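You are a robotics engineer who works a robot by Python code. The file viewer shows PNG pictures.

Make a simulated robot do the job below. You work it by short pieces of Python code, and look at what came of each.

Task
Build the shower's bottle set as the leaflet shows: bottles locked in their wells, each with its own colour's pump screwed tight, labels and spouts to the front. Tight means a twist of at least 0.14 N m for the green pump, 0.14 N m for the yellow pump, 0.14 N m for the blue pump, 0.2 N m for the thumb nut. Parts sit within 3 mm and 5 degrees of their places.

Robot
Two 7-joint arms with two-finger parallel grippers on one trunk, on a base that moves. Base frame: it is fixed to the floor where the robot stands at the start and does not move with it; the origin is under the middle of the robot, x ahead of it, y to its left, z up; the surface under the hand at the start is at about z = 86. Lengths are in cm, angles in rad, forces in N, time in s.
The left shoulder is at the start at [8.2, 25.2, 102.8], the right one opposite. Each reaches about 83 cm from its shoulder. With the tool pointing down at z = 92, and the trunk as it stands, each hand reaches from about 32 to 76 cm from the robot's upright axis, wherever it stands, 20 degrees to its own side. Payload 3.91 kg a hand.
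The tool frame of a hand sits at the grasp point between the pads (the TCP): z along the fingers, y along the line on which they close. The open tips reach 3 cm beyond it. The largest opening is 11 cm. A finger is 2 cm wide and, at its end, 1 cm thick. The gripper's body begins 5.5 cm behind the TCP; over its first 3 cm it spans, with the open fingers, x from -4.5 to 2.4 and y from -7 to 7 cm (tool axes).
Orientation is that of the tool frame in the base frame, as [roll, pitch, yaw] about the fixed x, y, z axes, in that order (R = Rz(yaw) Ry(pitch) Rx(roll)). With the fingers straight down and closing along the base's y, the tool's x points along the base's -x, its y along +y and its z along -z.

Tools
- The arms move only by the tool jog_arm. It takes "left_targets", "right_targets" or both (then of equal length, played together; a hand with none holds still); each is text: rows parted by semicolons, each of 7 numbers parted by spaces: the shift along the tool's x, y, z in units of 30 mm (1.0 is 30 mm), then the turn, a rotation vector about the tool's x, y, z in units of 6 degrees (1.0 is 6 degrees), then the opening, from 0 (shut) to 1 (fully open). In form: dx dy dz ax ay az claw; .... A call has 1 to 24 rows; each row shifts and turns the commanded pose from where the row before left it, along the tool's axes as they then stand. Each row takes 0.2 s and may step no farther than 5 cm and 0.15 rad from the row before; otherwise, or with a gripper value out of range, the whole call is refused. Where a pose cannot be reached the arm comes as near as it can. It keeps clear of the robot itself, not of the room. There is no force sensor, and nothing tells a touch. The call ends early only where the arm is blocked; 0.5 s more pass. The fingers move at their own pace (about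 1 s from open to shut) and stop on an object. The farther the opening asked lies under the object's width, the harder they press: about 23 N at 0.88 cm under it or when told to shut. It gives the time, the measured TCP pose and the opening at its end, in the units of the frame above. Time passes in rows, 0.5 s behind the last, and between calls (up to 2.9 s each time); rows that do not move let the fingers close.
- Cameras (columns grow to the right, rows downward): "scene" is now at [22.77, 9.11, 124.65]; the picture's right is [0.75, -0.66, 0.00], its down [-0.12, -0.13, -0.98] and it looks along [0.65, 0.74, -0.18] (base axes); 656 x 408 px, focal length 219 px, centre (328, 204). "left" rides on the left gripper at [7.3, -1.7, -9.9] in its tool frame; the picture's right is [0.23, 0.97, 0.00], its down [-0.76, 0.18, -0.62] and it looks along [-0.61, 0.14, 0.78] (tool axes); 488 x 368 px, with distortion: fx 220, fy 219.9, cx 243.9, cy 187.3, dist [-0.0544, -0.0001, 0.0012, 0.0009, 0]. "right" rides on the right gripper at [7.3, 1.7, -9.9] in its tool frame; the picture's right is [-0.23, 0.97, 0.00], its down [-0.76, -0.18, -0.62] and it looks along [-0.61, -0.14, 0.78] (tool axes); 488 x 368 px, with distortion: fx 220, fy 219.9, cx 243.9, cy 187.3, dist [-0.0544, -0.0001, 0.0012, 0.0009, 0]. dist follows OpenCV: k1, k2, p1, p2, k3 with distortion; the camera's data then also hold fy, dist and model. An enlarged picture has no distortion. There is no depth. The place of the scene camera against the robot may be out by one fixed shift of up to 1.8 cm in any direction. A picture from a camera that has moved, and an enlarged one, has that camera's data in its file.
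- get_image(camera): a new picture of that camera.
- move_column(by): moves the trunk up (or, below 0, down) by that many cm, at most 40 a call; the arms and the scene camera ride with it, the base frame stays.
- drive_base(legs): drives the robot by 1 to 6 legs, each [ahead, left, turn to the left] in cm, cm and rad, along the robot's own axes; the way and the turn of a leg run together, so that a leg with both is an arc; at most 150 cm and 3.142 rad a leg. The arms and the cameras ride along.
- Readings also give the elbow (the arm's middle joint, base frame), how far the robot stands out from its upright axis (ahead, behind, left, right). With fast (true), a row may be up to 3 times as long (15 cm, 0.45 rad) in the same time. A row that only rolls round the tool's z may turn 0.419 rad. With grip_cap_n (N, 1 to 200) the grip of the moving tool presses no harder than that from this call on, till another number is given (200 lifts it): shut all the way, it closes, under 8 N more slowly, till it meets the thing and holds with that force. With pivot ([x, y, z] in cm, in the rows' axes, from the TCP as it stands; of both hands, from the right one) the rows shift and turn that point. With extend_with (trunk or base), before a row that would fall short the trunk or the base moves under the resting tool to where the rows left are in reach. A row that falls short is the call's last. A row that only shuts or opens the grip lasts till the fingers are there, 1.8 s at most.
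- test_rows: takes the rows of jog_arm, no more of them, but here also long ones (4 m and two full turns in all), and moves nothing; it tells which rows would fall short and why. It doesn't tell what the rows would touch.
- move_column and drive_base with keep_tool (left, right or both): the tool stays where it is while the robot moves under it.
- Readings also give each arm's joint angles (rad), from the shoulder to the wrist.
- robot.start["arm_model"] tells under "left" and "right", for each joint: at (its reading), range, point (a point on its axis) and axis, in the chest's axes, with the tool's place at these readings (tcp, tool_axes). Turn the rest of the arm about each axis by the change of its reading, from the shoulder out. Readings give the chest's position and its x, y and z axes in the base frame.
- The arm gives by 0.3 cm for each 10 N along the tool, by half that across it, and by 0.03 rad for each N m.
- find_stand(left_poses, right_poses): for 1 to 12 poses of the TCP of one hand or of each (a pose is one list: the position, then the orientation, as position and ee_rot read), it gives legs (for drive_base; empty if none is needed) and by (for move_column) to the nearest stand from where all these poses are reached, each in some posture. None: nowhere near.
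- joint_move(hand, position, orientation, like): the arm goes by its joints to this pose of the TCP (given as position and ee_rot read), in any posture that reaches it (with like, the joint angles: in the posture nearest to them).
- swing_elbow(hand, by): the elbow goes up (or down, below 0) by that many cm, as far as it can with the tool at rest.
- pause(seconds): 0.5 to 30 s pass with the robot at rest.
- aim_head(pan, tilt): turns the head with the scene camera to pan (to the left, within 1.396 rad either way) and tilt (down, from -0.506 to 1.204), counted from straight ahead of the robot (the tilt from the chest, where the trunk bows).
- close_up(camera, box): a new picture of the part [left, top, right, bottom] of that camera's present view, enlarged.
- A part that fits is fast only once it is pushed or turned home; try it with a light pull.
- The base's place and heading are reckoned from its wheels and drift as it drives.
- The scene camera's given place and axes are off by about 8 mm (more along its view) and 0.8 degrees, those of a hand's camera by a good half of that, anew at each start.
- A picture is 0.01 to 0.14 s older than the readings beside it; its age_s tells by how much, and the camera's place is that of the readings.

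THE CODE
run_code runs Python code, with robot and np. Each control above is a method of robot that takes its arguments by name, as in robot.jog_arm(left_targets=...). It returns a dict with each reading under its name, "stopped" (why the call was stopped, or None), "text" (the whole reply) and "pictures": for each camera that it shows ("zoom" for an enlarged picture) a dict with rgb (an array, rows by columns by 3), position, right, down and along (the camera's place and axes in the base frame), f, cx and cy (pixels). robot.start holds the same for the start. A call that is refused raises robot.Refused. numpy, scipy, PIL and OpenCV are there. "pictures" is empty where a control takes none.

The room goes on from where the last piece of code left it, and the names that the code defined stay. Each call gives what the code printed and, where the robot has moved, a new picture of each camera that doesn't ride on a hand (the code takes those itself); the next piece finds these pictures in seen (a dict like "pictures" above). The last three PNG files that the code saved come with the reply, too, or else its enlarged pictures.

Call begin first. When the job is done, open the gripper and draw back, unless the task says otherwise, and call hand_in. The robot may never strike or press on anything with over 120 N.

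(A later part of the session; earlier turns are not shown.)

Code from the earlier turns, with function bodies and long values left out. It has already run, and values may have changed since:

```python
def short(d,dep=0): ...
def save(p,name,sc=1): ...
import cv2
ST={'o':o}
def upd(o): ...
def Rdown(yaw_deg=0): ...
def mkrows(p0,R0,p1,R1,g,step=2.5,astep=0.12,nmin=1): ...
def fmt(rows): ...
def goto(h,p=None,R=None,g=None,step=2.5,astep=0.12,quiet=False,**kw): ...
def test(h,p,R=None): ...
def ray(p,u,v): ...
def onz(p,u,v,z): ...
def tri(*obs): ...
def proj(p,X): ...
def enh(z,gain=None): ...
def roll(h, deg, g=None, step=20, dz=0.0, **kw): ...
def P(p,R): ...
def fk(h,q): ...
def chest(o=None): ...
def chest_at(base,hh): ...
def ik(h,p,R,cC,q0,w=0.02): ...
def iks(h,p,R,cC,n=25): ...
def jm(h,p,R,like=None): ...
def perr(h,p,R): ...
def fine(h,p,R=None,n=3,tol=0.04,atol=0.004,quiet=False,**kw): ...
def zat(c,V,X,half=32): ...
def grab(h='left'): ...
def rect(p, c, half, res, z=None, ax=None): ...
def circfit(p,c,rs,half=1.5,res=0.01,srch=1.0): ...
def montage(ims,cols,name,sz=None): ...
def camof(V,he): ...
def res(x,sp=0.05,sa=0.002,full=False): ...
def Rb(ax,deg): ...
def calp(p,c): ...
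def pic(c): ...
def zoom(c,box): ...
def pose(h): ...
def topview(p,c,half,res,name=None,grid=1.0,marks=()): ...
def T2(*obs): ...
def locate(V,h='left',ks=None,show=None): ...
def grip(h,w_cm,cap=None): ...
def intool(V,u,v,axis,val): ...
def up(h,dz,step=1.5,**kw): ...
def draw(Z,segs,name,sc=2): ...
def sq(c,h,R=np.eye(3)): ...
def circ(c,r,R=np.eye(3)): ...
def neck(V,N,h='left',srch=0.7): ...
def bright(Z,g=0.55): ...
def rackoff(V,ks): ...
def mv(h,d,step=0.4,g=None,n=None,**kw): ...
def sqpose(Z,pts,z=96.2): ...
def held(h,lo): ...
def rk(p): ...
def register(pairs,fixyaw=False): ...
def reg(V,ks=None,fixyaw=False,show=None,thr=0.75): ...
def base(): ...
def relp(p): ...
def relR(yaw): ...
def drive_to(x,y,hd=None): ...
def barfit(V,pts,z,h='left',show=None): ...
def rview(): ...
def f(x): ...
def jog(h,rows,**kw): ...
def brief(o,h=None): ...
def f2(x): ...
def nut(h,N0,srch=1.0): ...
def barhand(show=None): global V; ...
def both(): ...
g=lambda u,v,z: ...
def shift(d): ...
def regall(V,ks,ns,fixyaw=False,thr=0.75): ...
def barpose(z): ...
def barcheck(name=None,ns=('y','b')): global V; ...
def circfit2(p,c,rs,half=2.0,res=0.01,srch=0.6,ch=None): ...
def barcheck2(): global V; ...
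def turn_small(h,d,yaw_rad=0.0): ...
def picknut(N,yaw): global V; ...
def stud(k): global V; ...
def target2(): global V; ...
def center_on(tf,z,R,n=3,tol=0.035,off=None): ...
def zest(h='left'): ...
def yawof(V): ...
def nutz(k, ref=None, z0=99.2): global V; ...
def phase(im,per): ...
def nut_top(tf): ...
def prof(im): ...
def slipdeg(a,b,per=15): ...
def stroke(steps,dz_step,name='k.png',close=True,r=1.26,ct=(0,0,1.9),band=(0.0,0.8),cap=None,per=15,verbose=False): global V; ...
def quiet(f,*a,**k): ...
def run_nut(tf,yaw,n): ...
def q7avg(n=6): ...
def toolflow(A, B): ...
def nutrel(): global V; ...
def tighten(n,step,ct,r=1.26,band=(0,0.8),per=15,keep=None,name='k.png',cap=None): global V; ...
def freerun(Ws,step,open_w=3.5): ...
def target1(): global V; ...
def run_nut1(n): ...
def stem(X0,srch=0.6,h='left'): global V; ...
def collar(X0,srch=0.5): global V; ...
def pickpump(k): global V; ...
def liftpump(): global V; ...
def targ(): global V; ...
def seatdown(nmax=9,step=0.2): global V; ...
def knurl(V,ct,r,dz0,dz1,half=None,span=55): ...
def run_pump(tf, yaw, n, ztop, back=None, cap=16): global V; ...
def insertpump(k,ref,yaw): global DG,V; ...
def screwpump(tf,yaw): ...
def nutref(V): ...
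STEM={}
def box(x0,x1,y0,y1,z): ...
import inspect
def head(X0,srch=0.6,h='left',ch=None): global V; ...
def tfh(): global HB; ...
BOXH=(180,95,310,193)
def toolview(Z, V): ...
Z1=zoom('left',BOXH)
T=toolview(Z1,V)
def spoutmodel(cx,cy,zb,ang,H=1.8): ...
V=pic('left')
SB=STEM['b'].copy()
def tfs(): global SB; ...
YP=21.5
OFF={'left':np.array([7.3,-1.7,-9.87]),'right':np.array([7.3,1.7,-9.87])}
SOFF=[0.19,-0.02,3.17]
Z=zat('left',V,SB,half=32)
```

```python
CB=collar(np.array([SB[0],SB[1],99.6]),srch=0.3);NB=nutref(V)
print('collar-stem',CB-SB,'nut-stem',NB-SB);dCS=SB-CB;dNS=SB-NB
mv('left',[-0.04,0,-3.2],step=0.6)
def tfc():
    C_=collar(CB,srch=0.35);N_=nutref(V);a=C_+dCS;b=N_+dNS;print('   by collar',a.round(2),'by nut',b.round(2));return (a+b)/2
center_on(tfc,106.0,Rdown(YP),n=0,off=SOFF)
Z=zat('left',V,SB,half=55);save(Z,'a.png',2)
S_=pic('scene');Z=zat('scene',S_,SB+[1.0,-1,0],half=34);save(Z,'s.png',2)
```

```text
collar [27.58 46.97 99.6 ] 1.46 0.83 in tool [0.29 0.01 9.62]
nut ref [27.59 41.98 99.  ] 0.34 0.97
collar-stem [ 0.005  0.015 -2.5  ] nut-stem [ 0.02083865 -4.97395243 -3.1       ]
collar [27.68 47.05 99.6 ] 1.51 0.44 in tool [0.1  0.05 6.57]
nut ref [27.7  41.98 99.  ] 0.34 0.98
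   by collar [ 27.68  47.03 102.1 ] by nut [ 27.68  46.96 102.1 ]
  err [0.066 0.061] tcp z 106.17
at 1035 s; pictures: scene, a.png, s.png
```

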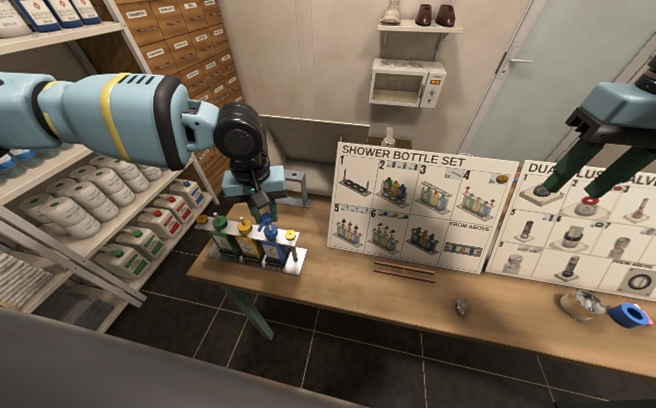

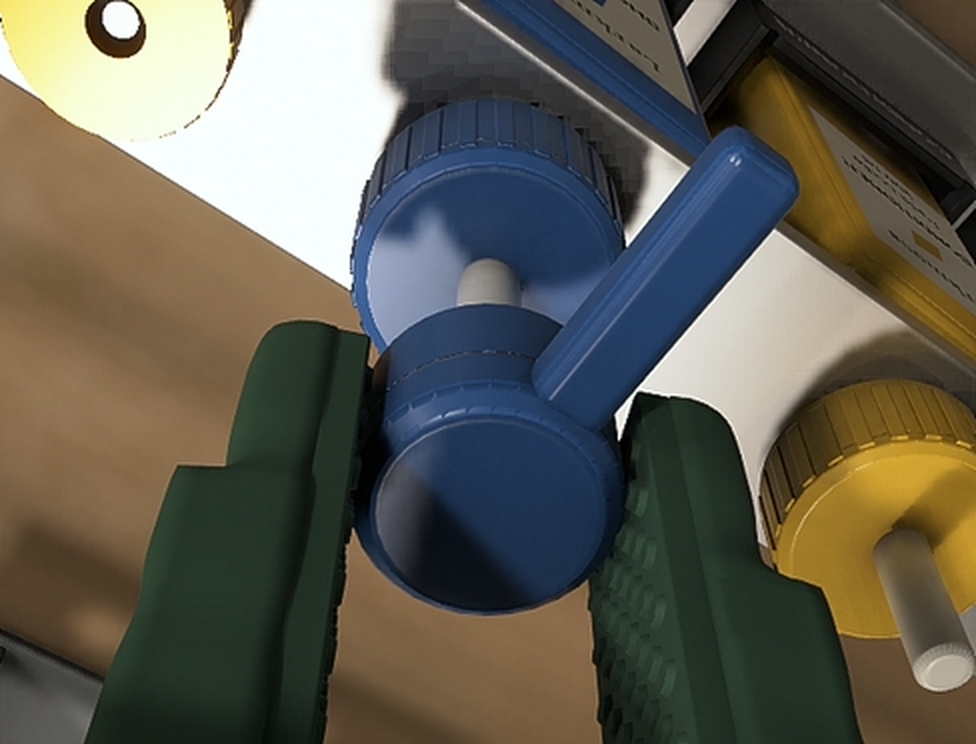

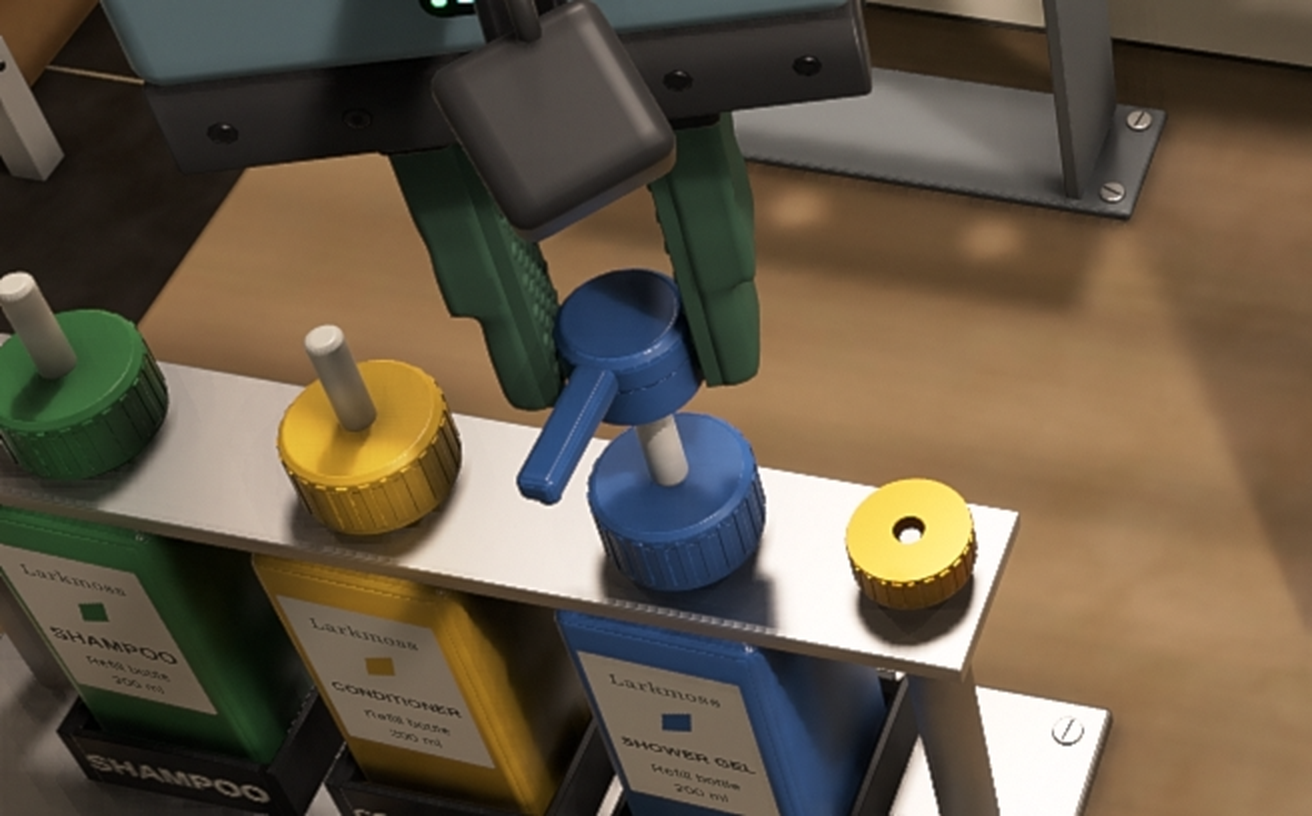

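```python
def inhand(zt=1.37,cx=0.2):
    global V
    V=pic('left');Z=zoom('left',BOXH);T=toolview(Z,V)
    Xt,r,sc,im=circfit2(T,np.array([cx,0,-zt]),np.arange(1.04,1.14,0.01),half=2.0,srch=0.6);return Xt[:2].round(2),round(r,2),round(sc,2),Z
z0=zest().mean();print('start',z0,inhand()[:3])
cz=0
for dz in (0.6,0.4,0.4,0.3,0.3):
    mv('left',[0.02 if cz==0 else 0,0.02 if cz==0 else 0,-dz],step=0.2);cz+=dz
    ze=zest();ih=inhand();print('cmd',round(z0-cz,2),'meas',ze,'lag',round(ze.mean()-(z0-cz),2),ih[:3],ST['o']['left_grip_width'],V['tcp'][:2].round(2))
    if ze.mean()-(z0-cz)>0.45: break
save(ih[3],'a.png',2)
S_=pic('scene');Z=zat('scene',S_,SB+[1.0,-1,0],half=34);save(Z,'s.png',2)
```

```text
start 106.03666666666668 (array([0.22, 0.02]), np.float64(1.09), np.float64(0.7))
cmd 105.44 meas [105.4  105.33 105.41] lag -0.06 (array([0.22, 0.02]), np.float64(1.09), np.float64(0.7)) 2.53 [27.81 46.95]
cmd 105.04 meas [105.22 105.14 105.2 ] lag 0.15 (array([0.22, 0.02]), np.float64(1.09), np.float64(0.7)) 2.53 [27.87 46.87]
cmd 104.64 meas [104.99 104.95 105.08] lag 0.37 (array([0.22, 0.02]), np.float64(1.09), np.float64(0.7)) 2.53 [27.75 47.01]
cmd 104.34 meas [104.6  104.68 104.83] lag 0.37 (array([0.22, 0.02]), np.float64(1.09), np.float64(0.7)) 2.53 [27.85 46.9 ]
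cmd 104.04 meas [104.38 104.56 104.61] lag 0.48 (array([0.22, 0.02]), np.float64(1.09), np.float64(0.7)) 2.53 [27.74 47.04]
at 1039 s; pictures: scene, a.png, s.png
```

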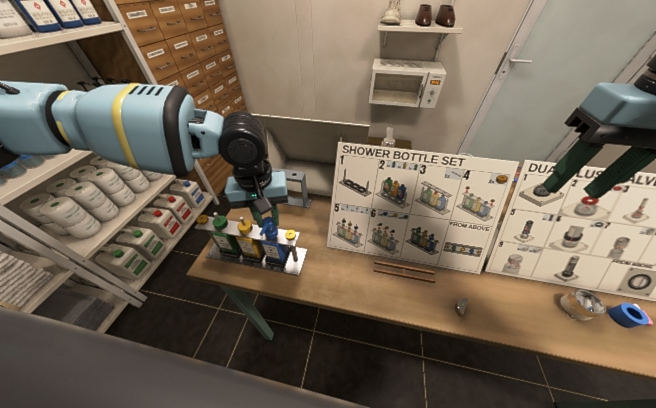

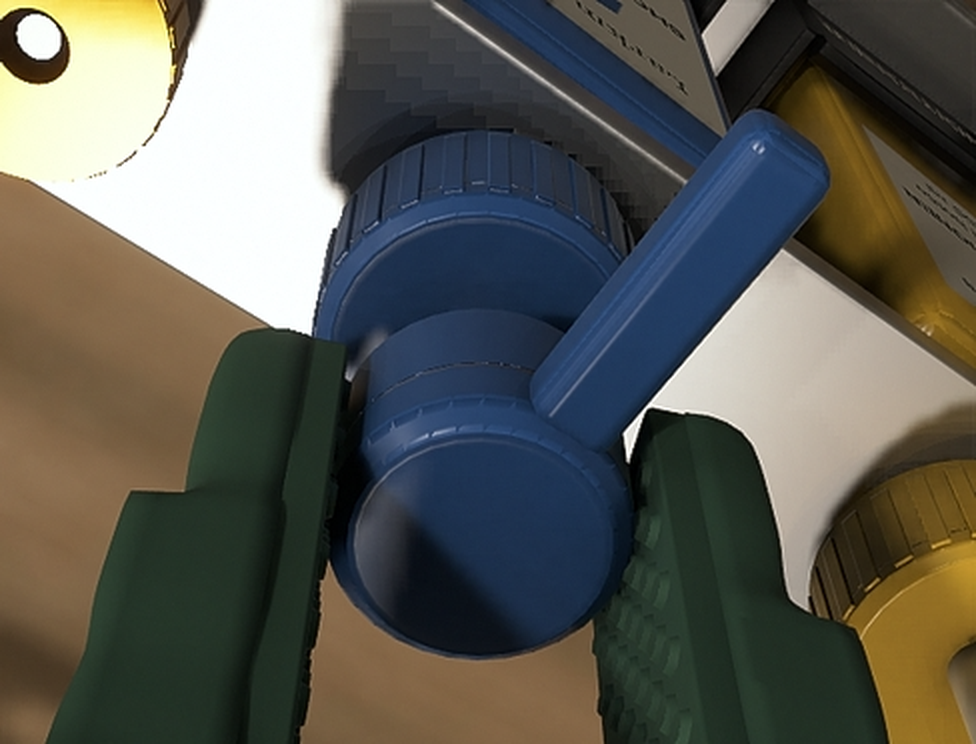

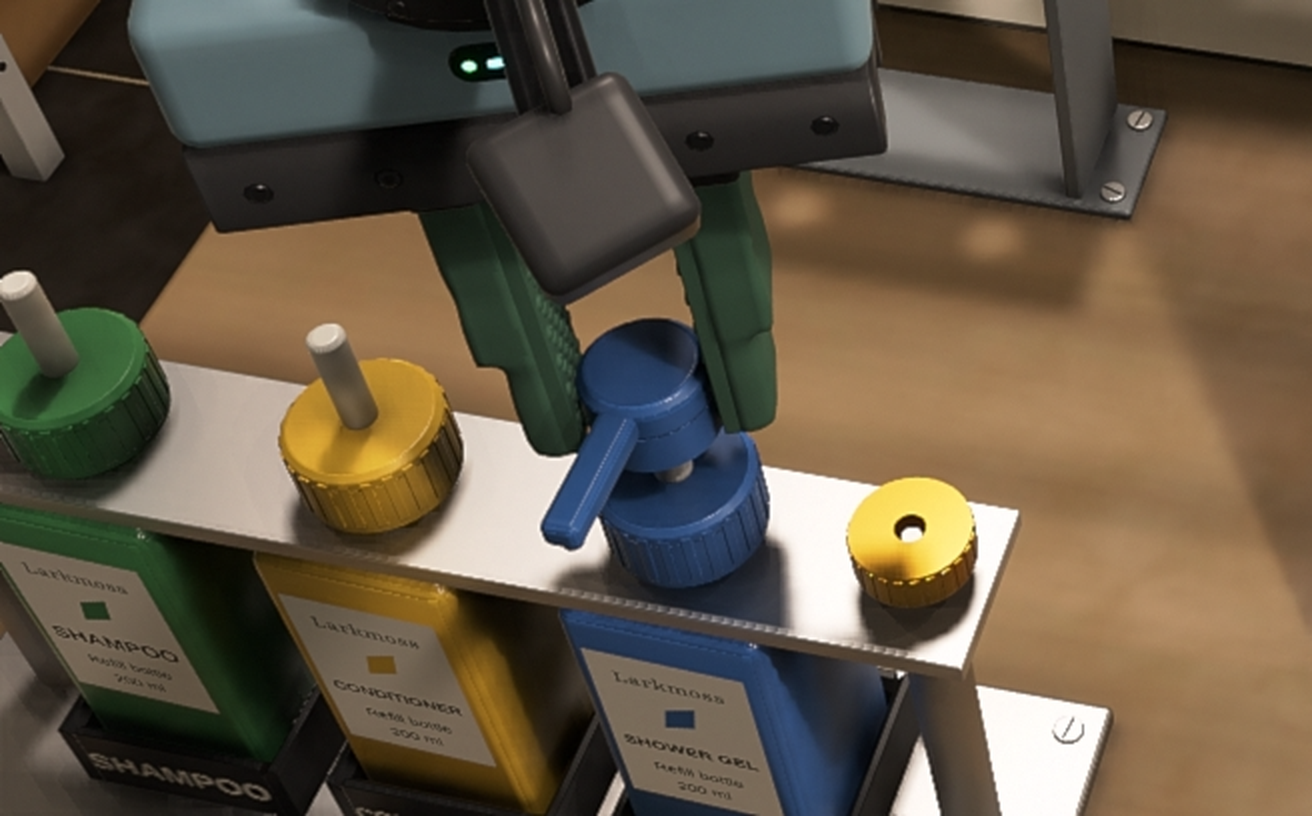

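```python
for i,dz in enumerate((0.25,0.25,0.25)):
    mv('left',[-0.08 if i==0 else 0,0.05 if i==0 else 0,-dz],step=0.15);cz+=dz
    ze=zest();ih=inhand();print('cmd',round(z0-cz,2),'meas',ze,'lag',round(ze.mean()-(z0-cz),2),ih[:3],ST['o']['left_grip_width'],V['tcp'][:2].round(2))
    if ze.mean()-(z0-cz)>0.75 or abs(ih[0][0]-0.22)>0.05: break
save(ih[3],'a.png',2)
S_=pic('scene');Z=zat('scene',S_,SB+[1.0,-1,0],half=34);save(Z,'s.png',2)
```

```text
cmd 103.79 meas [104.34 104.52 104.58] lag 0.69 (array([0.22, 0.02]), np.float64(1.09), np.float64(0.7)) 2.53 [27.71 47.06]
cmd 103.54 meas [104.37 104.37 104.45] lag 0.86 (array([0.22, 0.02]), np.float64(1.09), np.float64(0.7)) 2.53 [27.84 46.87]
at 1040 s; pictures: scene, a.png, s.png
```

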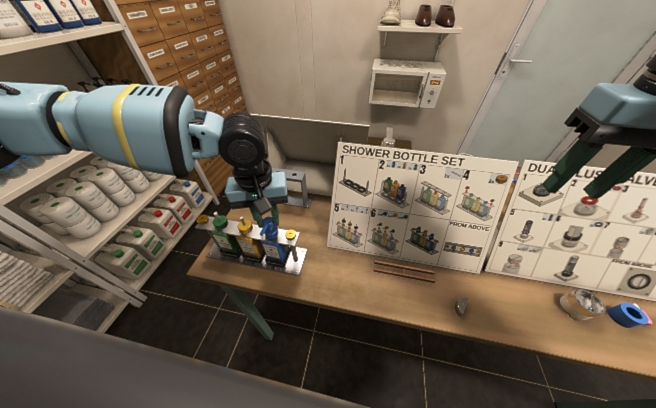

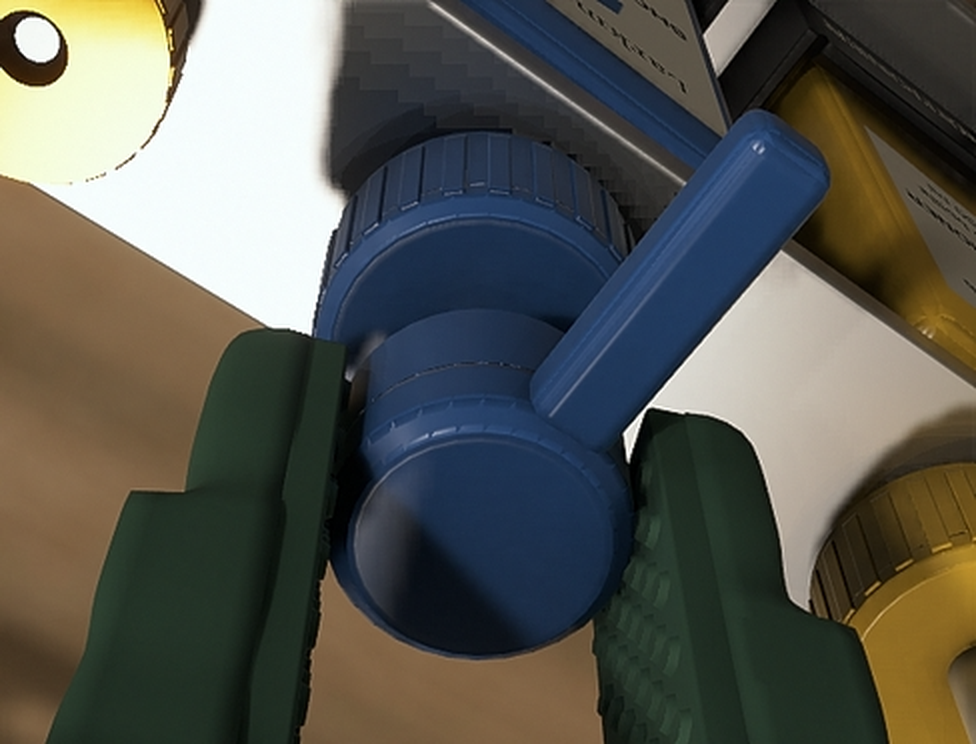

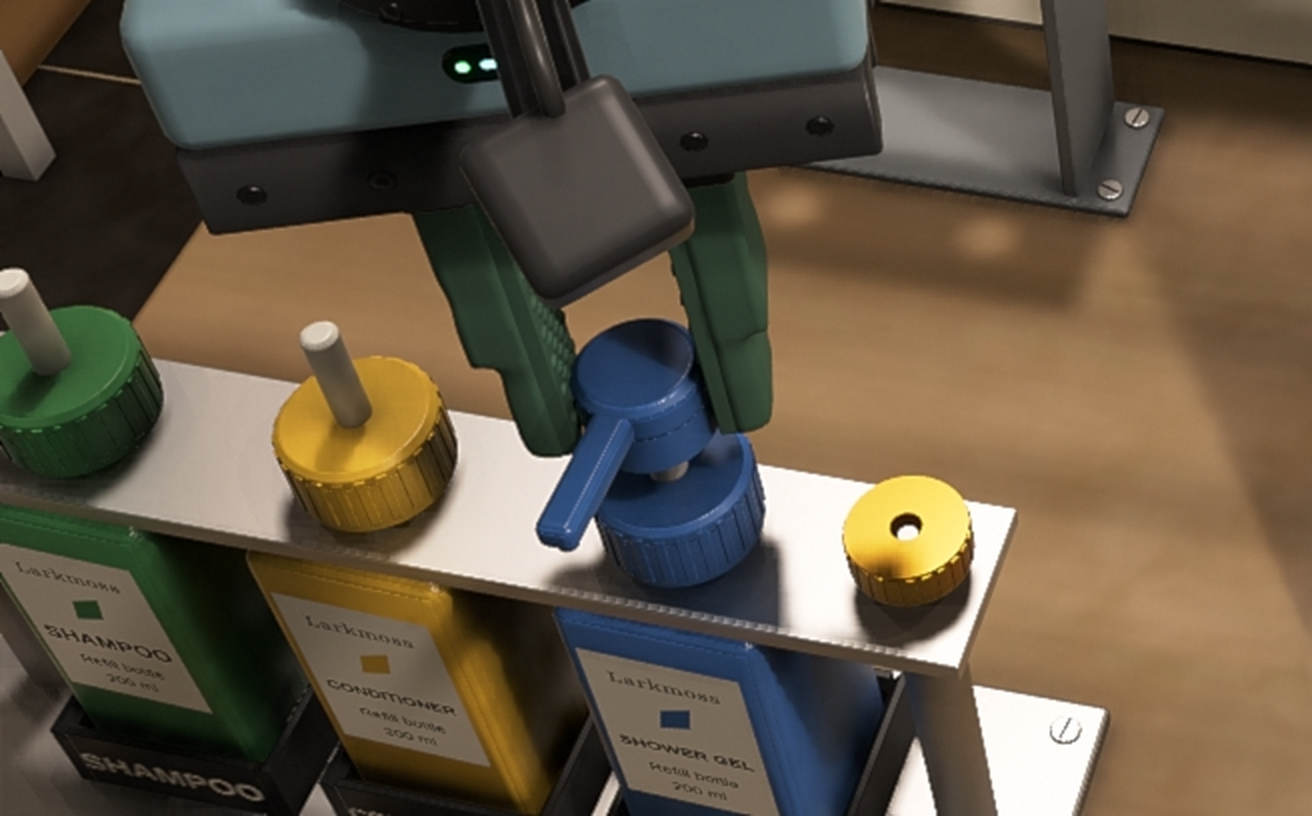

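```python
def relz():
    # rack marks seen from the hand: pixel place of the collar's rim as a fine height gauge
    Z=zoom('left',BOXH);return Z
Za=relz()
mv('left',[0,0,-0.3],step=0.15);cz+=0.3
ze=zest();ih=inhand();print('cmd',round(z0-cz,2),'meas',ze,'lag',round(ze.mean()-(z0-cz),2),ih[:3],ST['o']['left_grip_width'],V['tcp'][:2].round(2))
Zb=ih[3]
back=ze.mean()-(z0-cz)
mv('left',[0,0,back],step=0.3);cz-=back
ze=zest();ih=inhand();print('cmd',round(z0-cz,2),'meas',ze,'lag',round(ze.mean()-(z0-cz),2),ih[:3],ST['o']['left_grip_width'],V['tcp'][:2].round(2))
Zc=ih[3]
def shift_of(A,B,box):
    x0,y0,x1,y1=box;a=cv2.cvtColor(A['rgb'],cv2.COLOR_RGB2GRAY).astype(np.float32);b=cv2.cvtColor(B['rgb'],cv2.COLOR_RGB2GRAY).astype(np.float32)
    t=a[y0:y1,x0:x1];m=30;X0=max(0,x0-m);Y0=max(0,y0-m);r=cv2.matchTemplate(b[Y0:y1+m,X0:x1+m],t,cv2.TM_CCOEFF_NORMED);i,j=np.unravel_index(r.argmax(),r.shape)
    return j+X0-x0,i+Y0-y0,round(float(r.max()),2)
CBOX=(190,70,290,125)
print(shift_of(Za,Zb,CBOX),shift_of(Za,Zc,CBOX))
save(np.hstack([Zb['rgb'],Zc['rgb']]),'a.png')
```

```text
cmd 103.24 meas [104.15 104.34 104.31] lag 1.03 (array([ 0.12, -0.  ]), np.float64(1.1), np.float64(0.71)) 2.54 [27.69 46.92]
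cmd 104.27 meas [104.27 104.22 104.22] lag -0.03 (array([ 0.11, -0.  ]), np.float64(1.1), np.float64(0.71)) 2.52 [27.67 47.08]
(np.int64(0), np.int64(3), 0.92) (np.int64(-2), np.int64(3), 0.9)
at 1042 s; pictures: scene, a.png
```

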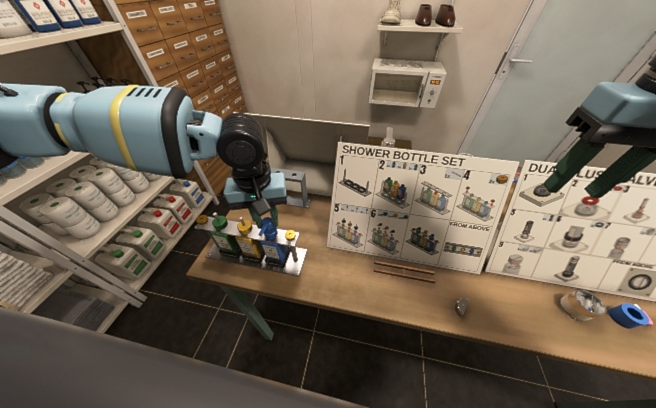

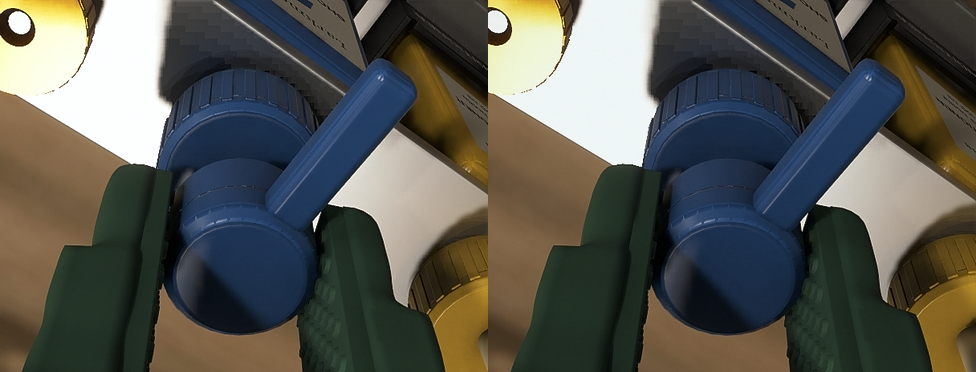

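```python
for dz in (0.2,0.2):
    mv('left',[0,0,dz],step=0.1);cz-=dz
    ze=zest();ih=inhand();print('cmd',round(z0-cz,2),'meas',ze,'lag',round(ze.mean()-(z0-cz),2),ih[:3],ST['o']['left_grip_width'],V['tcp'][:2].round(2),shift_of(Zc,ih[3],CBOX))
Zd=ih[3]
save(np.hstack([Zc['rgb'],Zd['rgb']]),'a.png')
```

```text
cmd 104.47 meas [104.32 104.27 104.33] lag -0.16 (array([ 0.11, -0.  ]), np.float64(1.1), np.float64(0.71)) 2.52 [27.67 47.08] (np.int64(0), np.int64(0), 0.91)
cmd 104.67 meas [104.57 104.52 104.41] lag -0.17 (array([ 0.11, -0.  ]), np.float64(1.1), np.float64(0.71)) 2.52 [27.76 47.17] (np.int64(0), np.int64(-3), 0.85)
at 1043 s; pictures: scene, a.png
```

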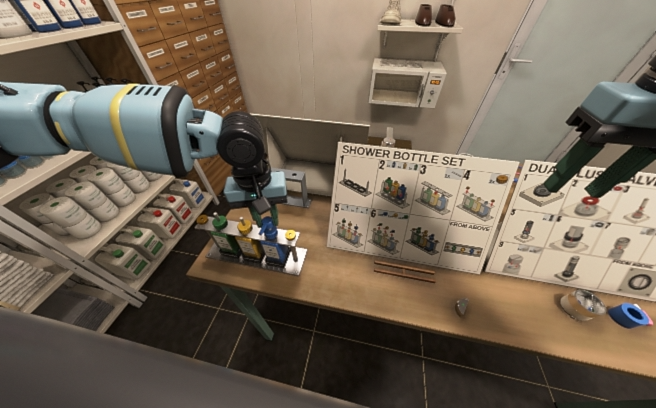

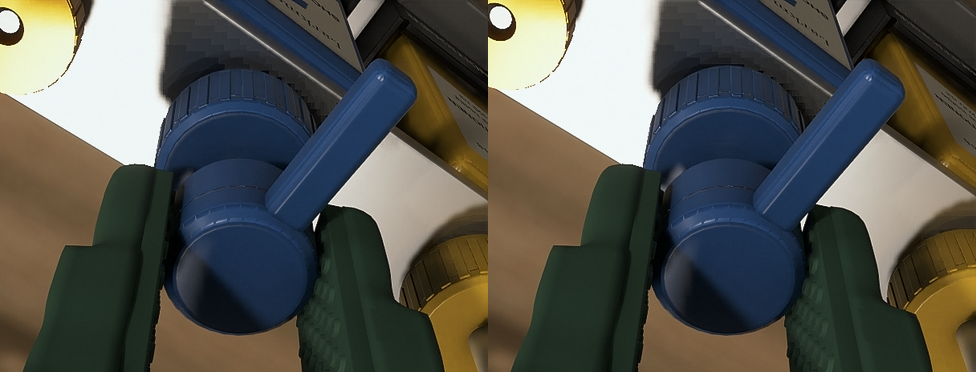

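```python
for dz in (0.5,0.3,0.25):
    mv('left',[0,0,-dz],step=0.15);cz+=dz
    ze=zest();ih=inhand();print('cmd',round(z0-cz,2),'meas',ze,'lag',round(ze.mean()-(z0-cz),2),ih[:3],ST['o']['left_grip_width'],V['tcp'][:2].round(2),shift_of(Zc,ih[3],CBOX))
mv('left',[0,0,0.55],step=0.3);cz-=0.55
ze=zest();ih=inhand();print('cmd',round(z0-cz,2),'meas',ze,'lag',round(ze.mean()-(z0-cz),2),ih[:3],ST['o']['left_grip_width'],V['tcp'][:2].round(2),shift_of(Zc,ih[3],CBOX))
grip('left',4.2)
ih=inhand();print(ih[:3],shift_of(Zc,ih[3],CBOX))
save(np.hstack([Zc['rgb'],ih[3]['rgb']]),'a.png')
up('left',6,step=1)
S_=pic('scene');Z=zat('scene',S_,SB+[1.0,-1,0],half=34);save(Z,'s.png',2)
```

```text
cmd 104.17 meas [104.53 104.43 104.2 ] lag 0.22 (array([ 0.11, -0.  ]), np.float64(1.1), np.float64(0.71)) 2.52 [27.82 47.09] (np.int64(1), np.int64(-4), 0.9)
cmd 103.87 meas [104.2  104.25 104.08] lag 0.31 (array([ 0.11, -0.  ]), np.float64(1.1), np.float64(0.71)) 2.52 [27.79 47.02] (np.int64(1), np.int64(-1), 0.91)
cmd 103.62 meas [104.18 104.22 104.07] lag 0.54 (array([ 0.11, -0.  ]), np.float64(1.1), np.float64(0.71)) 2.52 [27.76 47.02] (np.int64(1), np.int64(-1), 0.89)
cmd 104.17 meas [104.28 104.24 104.12] lag 0.05 (array([ 0.11, -0.  ]), np.float64(1.1), np.float64(0.71)) 2.52 [27.68 47.02] (np.int64(1), np.int64(0), 0.95)
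width 4.21 None
(array([0.04, 0.02]), np.float64(1.11), np.float64(0.76)) (np.int64(-1), np.int64(2), 0.92)
at 1049 s; pictures: scene, a.png, s.png
```

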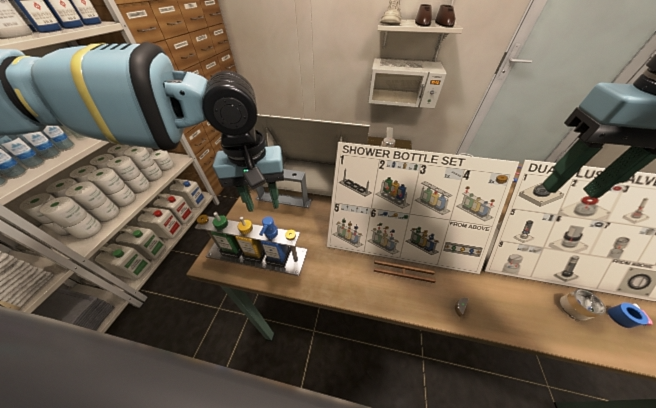

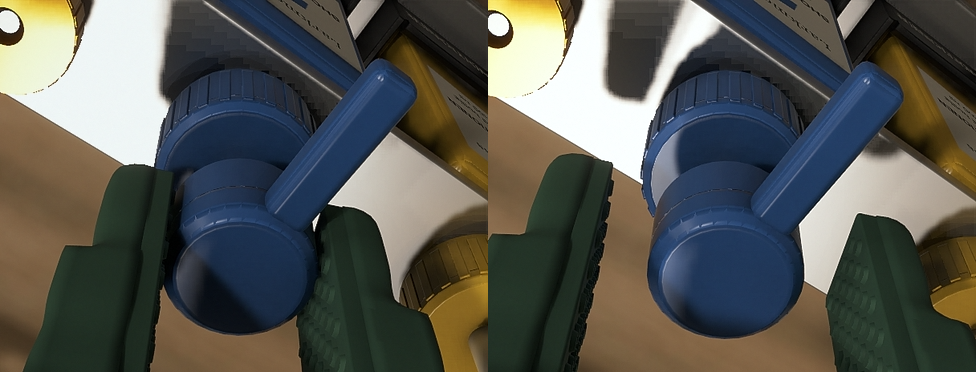

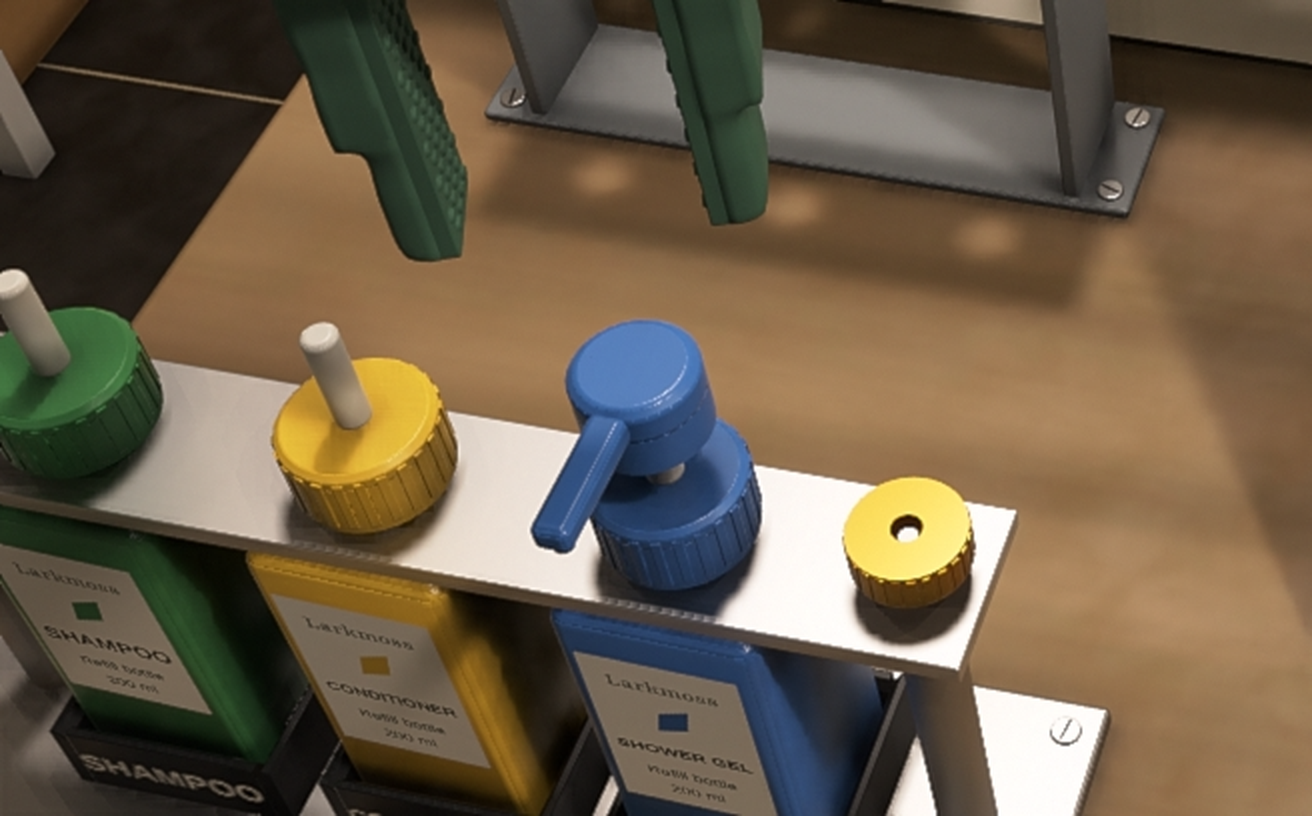

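```python
views_b=[]
goto('left',[27.6,46.9,112],Rdown(0),step=1.5)
V=pic('left');Z=zat('left',V,np.array([26.5,46.9,102]),half=40);views_b.append((V,Z));save(Z,'a.png',2)
goto('left',[26,30,112],Rdown(0),step=2.5)
Rt_=Rb('y',-30)@Rdown(0);print(Rt_.round(2))
test('left',[29,18,99],Rt_)
```

```text
left [27.43, 47.04, 112.05] [3.139, 0.003, 3.14] w 4.21 q [2.119, 0.871, -1.915, 2.028, 1.798, -1.44, 1.098]
left [26.1, 29.84, 111.67] [3.139, -0.001, -3.141] w 4.21 q [2.059, 0.396, -1.836, 1.894, 1.854, -1.361, 1.426]
[[-0.87  0.    0.5 ]
 [ 0.    1.    0.  ]
 [-0.5   0.   -0.87]]
every row is in reach
at 1052 s; pictures: scene, a.png
```

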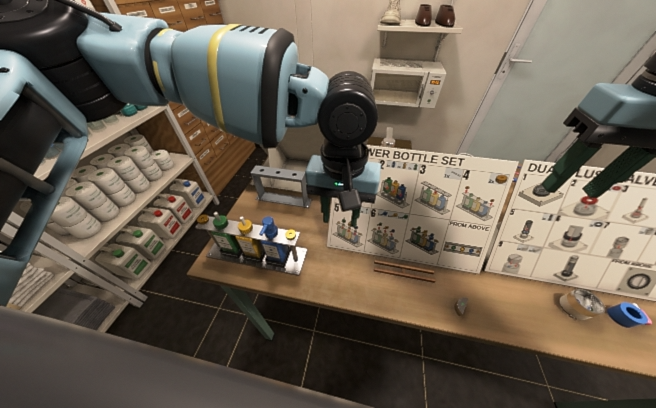

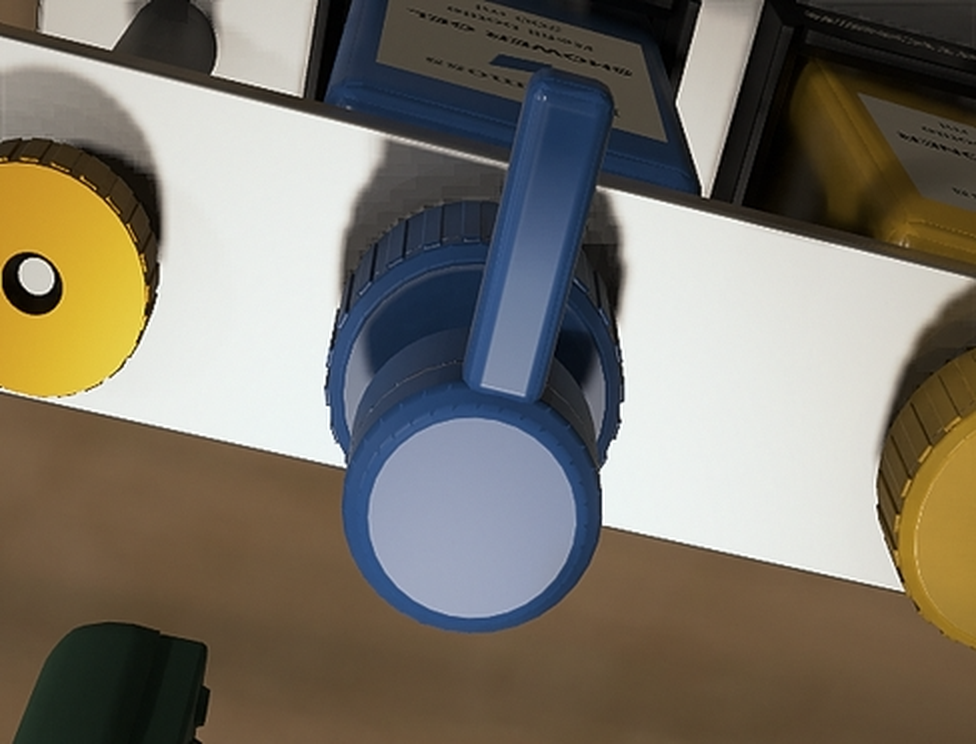

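```python
V,Z=views_b[0]
topview(Z,np.array([26.2,46.9,102.9]),3.2,0.008,'a.png',grid=0.5)
goto('left',[28,20,104],Rt_,step=2)
goto('left',[29,17,99.5],Rt_,step=1.5)
V=pic('left');save(V,'l.png',2)
```

```text
left [28.0, 19.78, 104.0] [-3.135, 0.525, -3.141] w 4.21 q [2.03, 0.014, -2.025, 1.906, 1.211, -1.215, 2.004]
left [29.07, 17.36, 99.57] [3.138, 0.522, 3.138] w 4.21 q [1.918, -0.08, -2.068, 1.758, 1.154, -1.196, 1.995]
at 1055 s; pictures: scene, a.png, l.png
```

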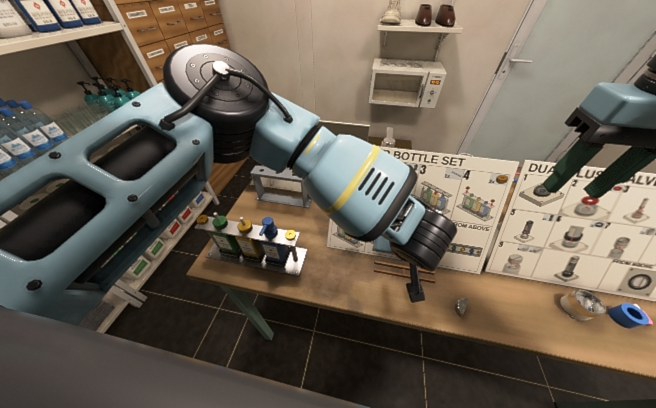

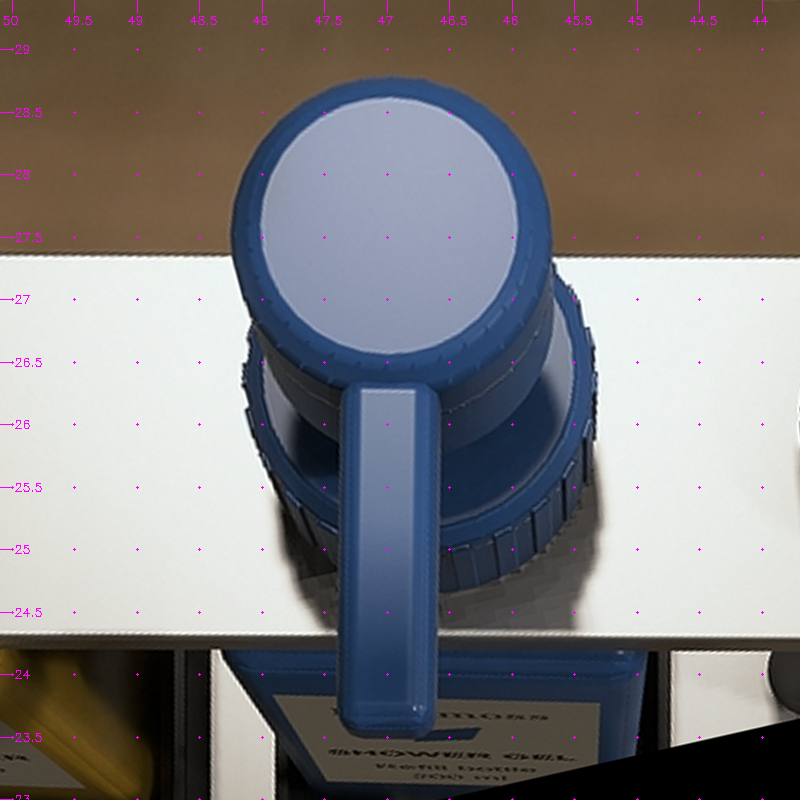

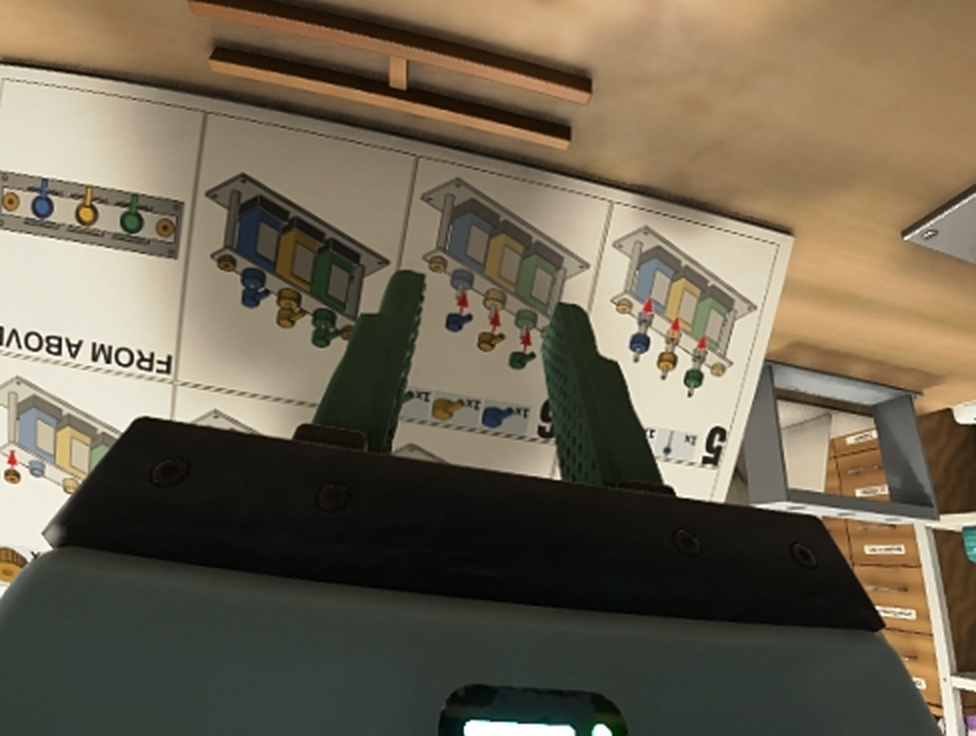

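```python
A_=onz(V,60/2,70/2,86);B_=onz(V,795/2,233/2,86);print(A_,B_)
e1=(A_-B_)/np.linalg.norm(A_-B_)   # to the right seen from the front
hb=np.cross([0,0,1.],e1);hb=hb*np.sign(hb[0]);lean=np.radians(26.5);e2=hb*np.sin(lean)+np.array([0,0,np.cos(lean)]);nn=np.cross(e1,e2)
def ray_plane(P,u,v):
    X1=onz(P,u,v,86);c_=np.array(P['position']);d=X1-c_;t=((B_-c_)@nn)/(d@nn);return c_+t*d
def rectplane(P,c,half,res):
    n=int(2*half/res);g=(np.arange(n)-(n-1)/2)*res;U,W=np.meshgrid(g,-g);Xs=c+U[...,None]*e1+W[...,None]*e2
    uv=proj(P,Xs.reshape(-1,3)).reshape(n,n,2).astype(np.float32);return cv2.remap(P['rgb'],uv[...,0],uv[...,1],cv2.INTER_CUBIC)
c7=ray_plane(V,285/2,295/2);c6=ray_plane(V,492/2,305/2);print(c7,c6)
Z7=zat('left',V,c7,half=32);Z6=zat('left',V,c6,half=32)
I7=rectplane(Z7,c7,3.6,0.008);I6=rectplane(Z6,c6,3.6,0.008)
save(I7,'a.png');save(I6,'b.png')
```

```text
[33.77719788 -4.11501657 86.        ] [33.69026613 34.5200241  86.        ]
[37.64534735  8.21715695 93.81394231] [37.00348985 18.32390259 92.57218974]
at 1055 s; pictures: a.png, b.png
```

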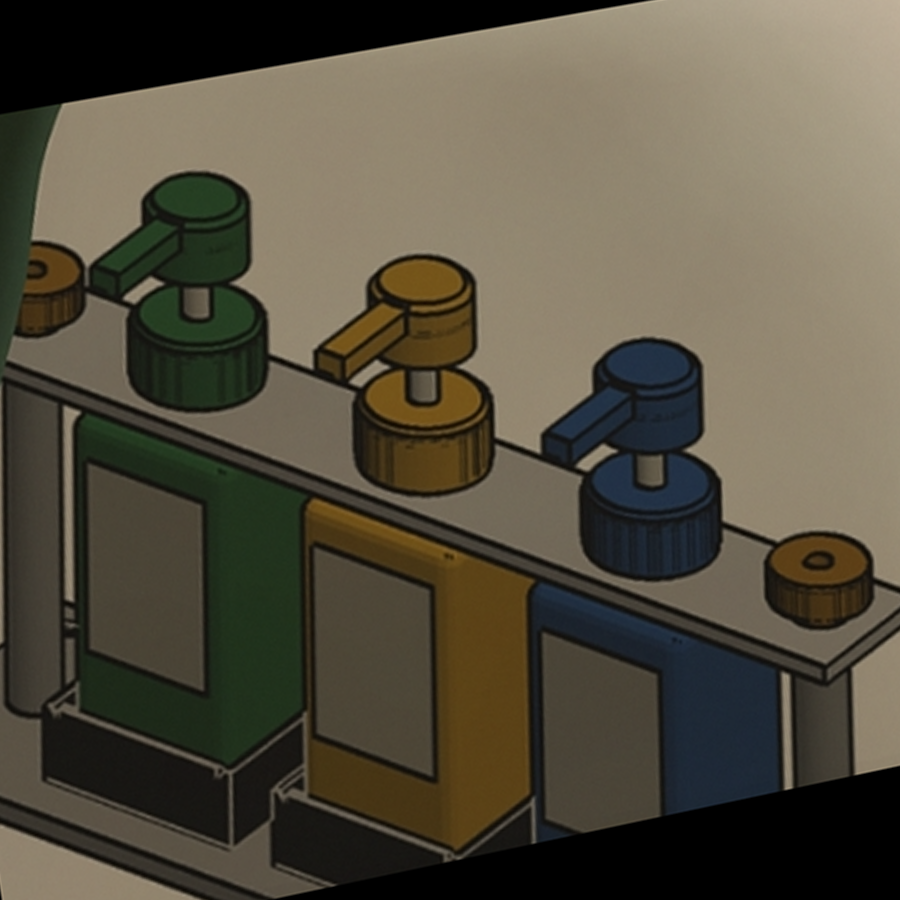

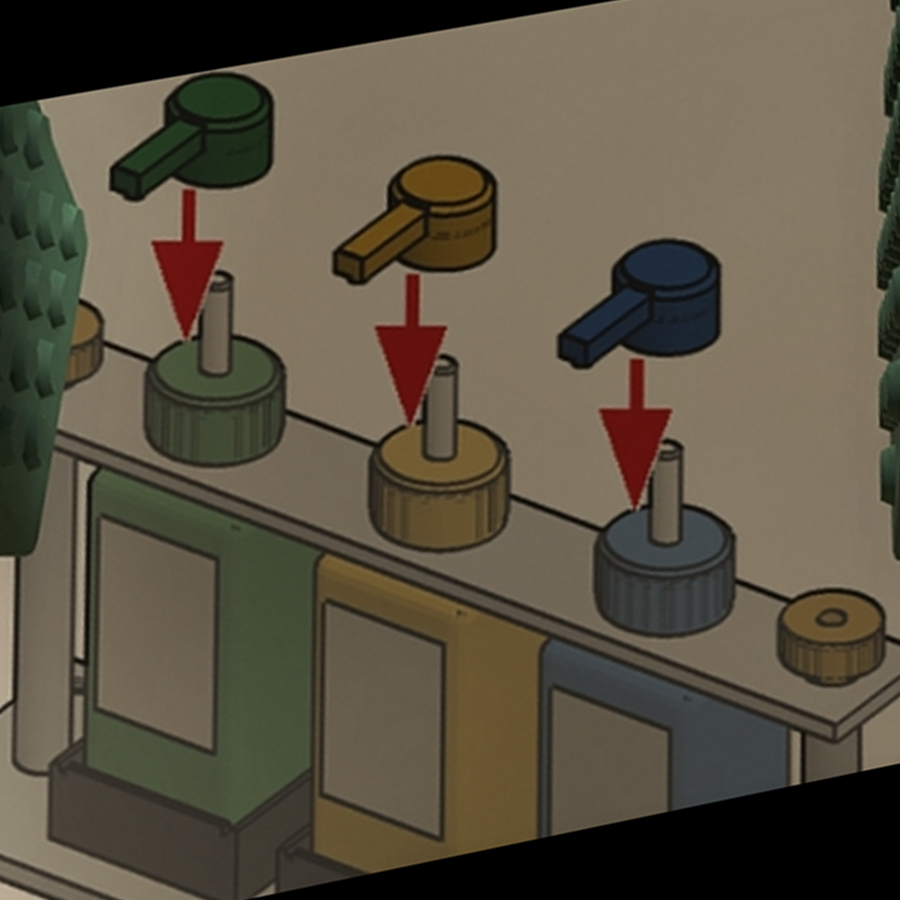

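```python
goto('left',[27,22,110],Rt_,step=2.5)
goto('left',[28,34,120],Rdown(0),step=2.5)
goto('left',relp([44,16,127]),relR(0),g=4.4/11,step=2.5)
goto('right',relp([44,-16,127]),relR(0),g=4.4/11,step=2.5)
print(ST['o']['text'])
```

```text
left [26.86, 22.21, 110.06] [-3.141, 0.524, -3.138] w 4.21 q [2.138, 0.115, -1.941, 2.007, 1.326, -1.269, 1.95]
left [28.44, 33.83, 120.13] [-3.14, -0.004, 3.14] w 4.21 q [2.175, 0.49, -1.768, 1.796, 1.991, -1.517, 1.255]
left [32.27, 39.43, 126.95] [3.139, 0.002, 3.141] w 4.41 q [2.257, 0.555, -1.74, 1.606, 2.039, -1.688, 1.04]
right [32.35, 7.83, 126.85] [-3.14, -0.004, 3.139] w 4.43 q [2.346, 0.55, -1.881, 1.602, 2.114, -1.613, 0.976]
time: 1061.2
left_position: [32.32, 39.47, 126.92]
left_ee_rot: [3.139, 0.002, 3.141]
left_grip_width: 4.41
left_joint angles: [2.253, 0.553, -1.742, 1.604, 2.039, -1.686, 1.038]
left_elbow: [14.33, 64.26, 141.1]
right_position: [32.35, 7.83, 126.85]
right_ee_rot: [-3.14, -0.004, 3.139]
right_grip_width: 4.43
right_joint angles: [2.346, 0.55, -1.881, 1.602, 2.114, -1.613, 0.976]
right_elbow: [12.99, -16.08, 143.03]
right joints allow a turn about the tool's z of: [2.269, -4.014]
trunk travel left (down, up): [-51.2, 0.3]
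robot x, y, heading: [-11.71, 23.76, -0.002]
stands out: [49.3, 28.0, 47.3, 47.7]
chest position: [-13.29, 24.21, 126.04]
chest axes: [[0.9915, -0.0026, -0.1299], [0.0026, 1.0, -0.0001], [0.1299, -0.0002, 0.9915]]
head pan, tilt: [0.199, 0.799]
at 1061 s; pictures: scene
```

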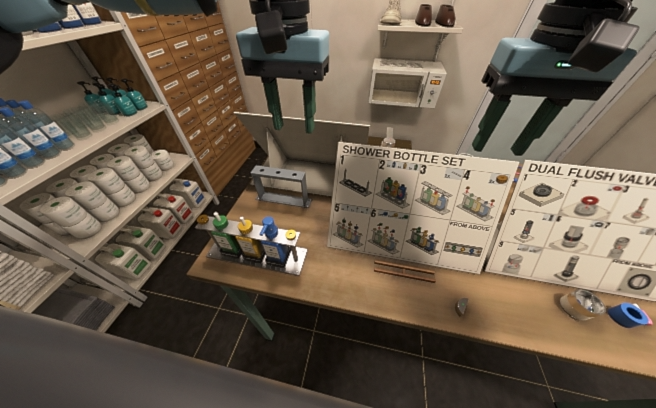

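```python
drive_to(-18,45,0)
drive_to(-22,85,-90)
drive_to(-22,103)
s=pic('scene');save(s,'s1.png')
drive_to(60,103)
o=upd(robot.aim_head(pan=1.0,tilt=0.35));s=pic('scene');save(s,'s2.png',2);S60=s
```

```text
base [-1.777e+01  4.571e+01 -5.000e-03] w 4.41 4.43
base [-21.96   84.99   -1.555] w 4.41 4.43
base [-22.11  104.27   -1.557] w 4.41 4.43
base [ 58.36  102.65   -1.561] w 4.41 4.43
at 1083 s; pictures: scene, s1.png, s2.png
```

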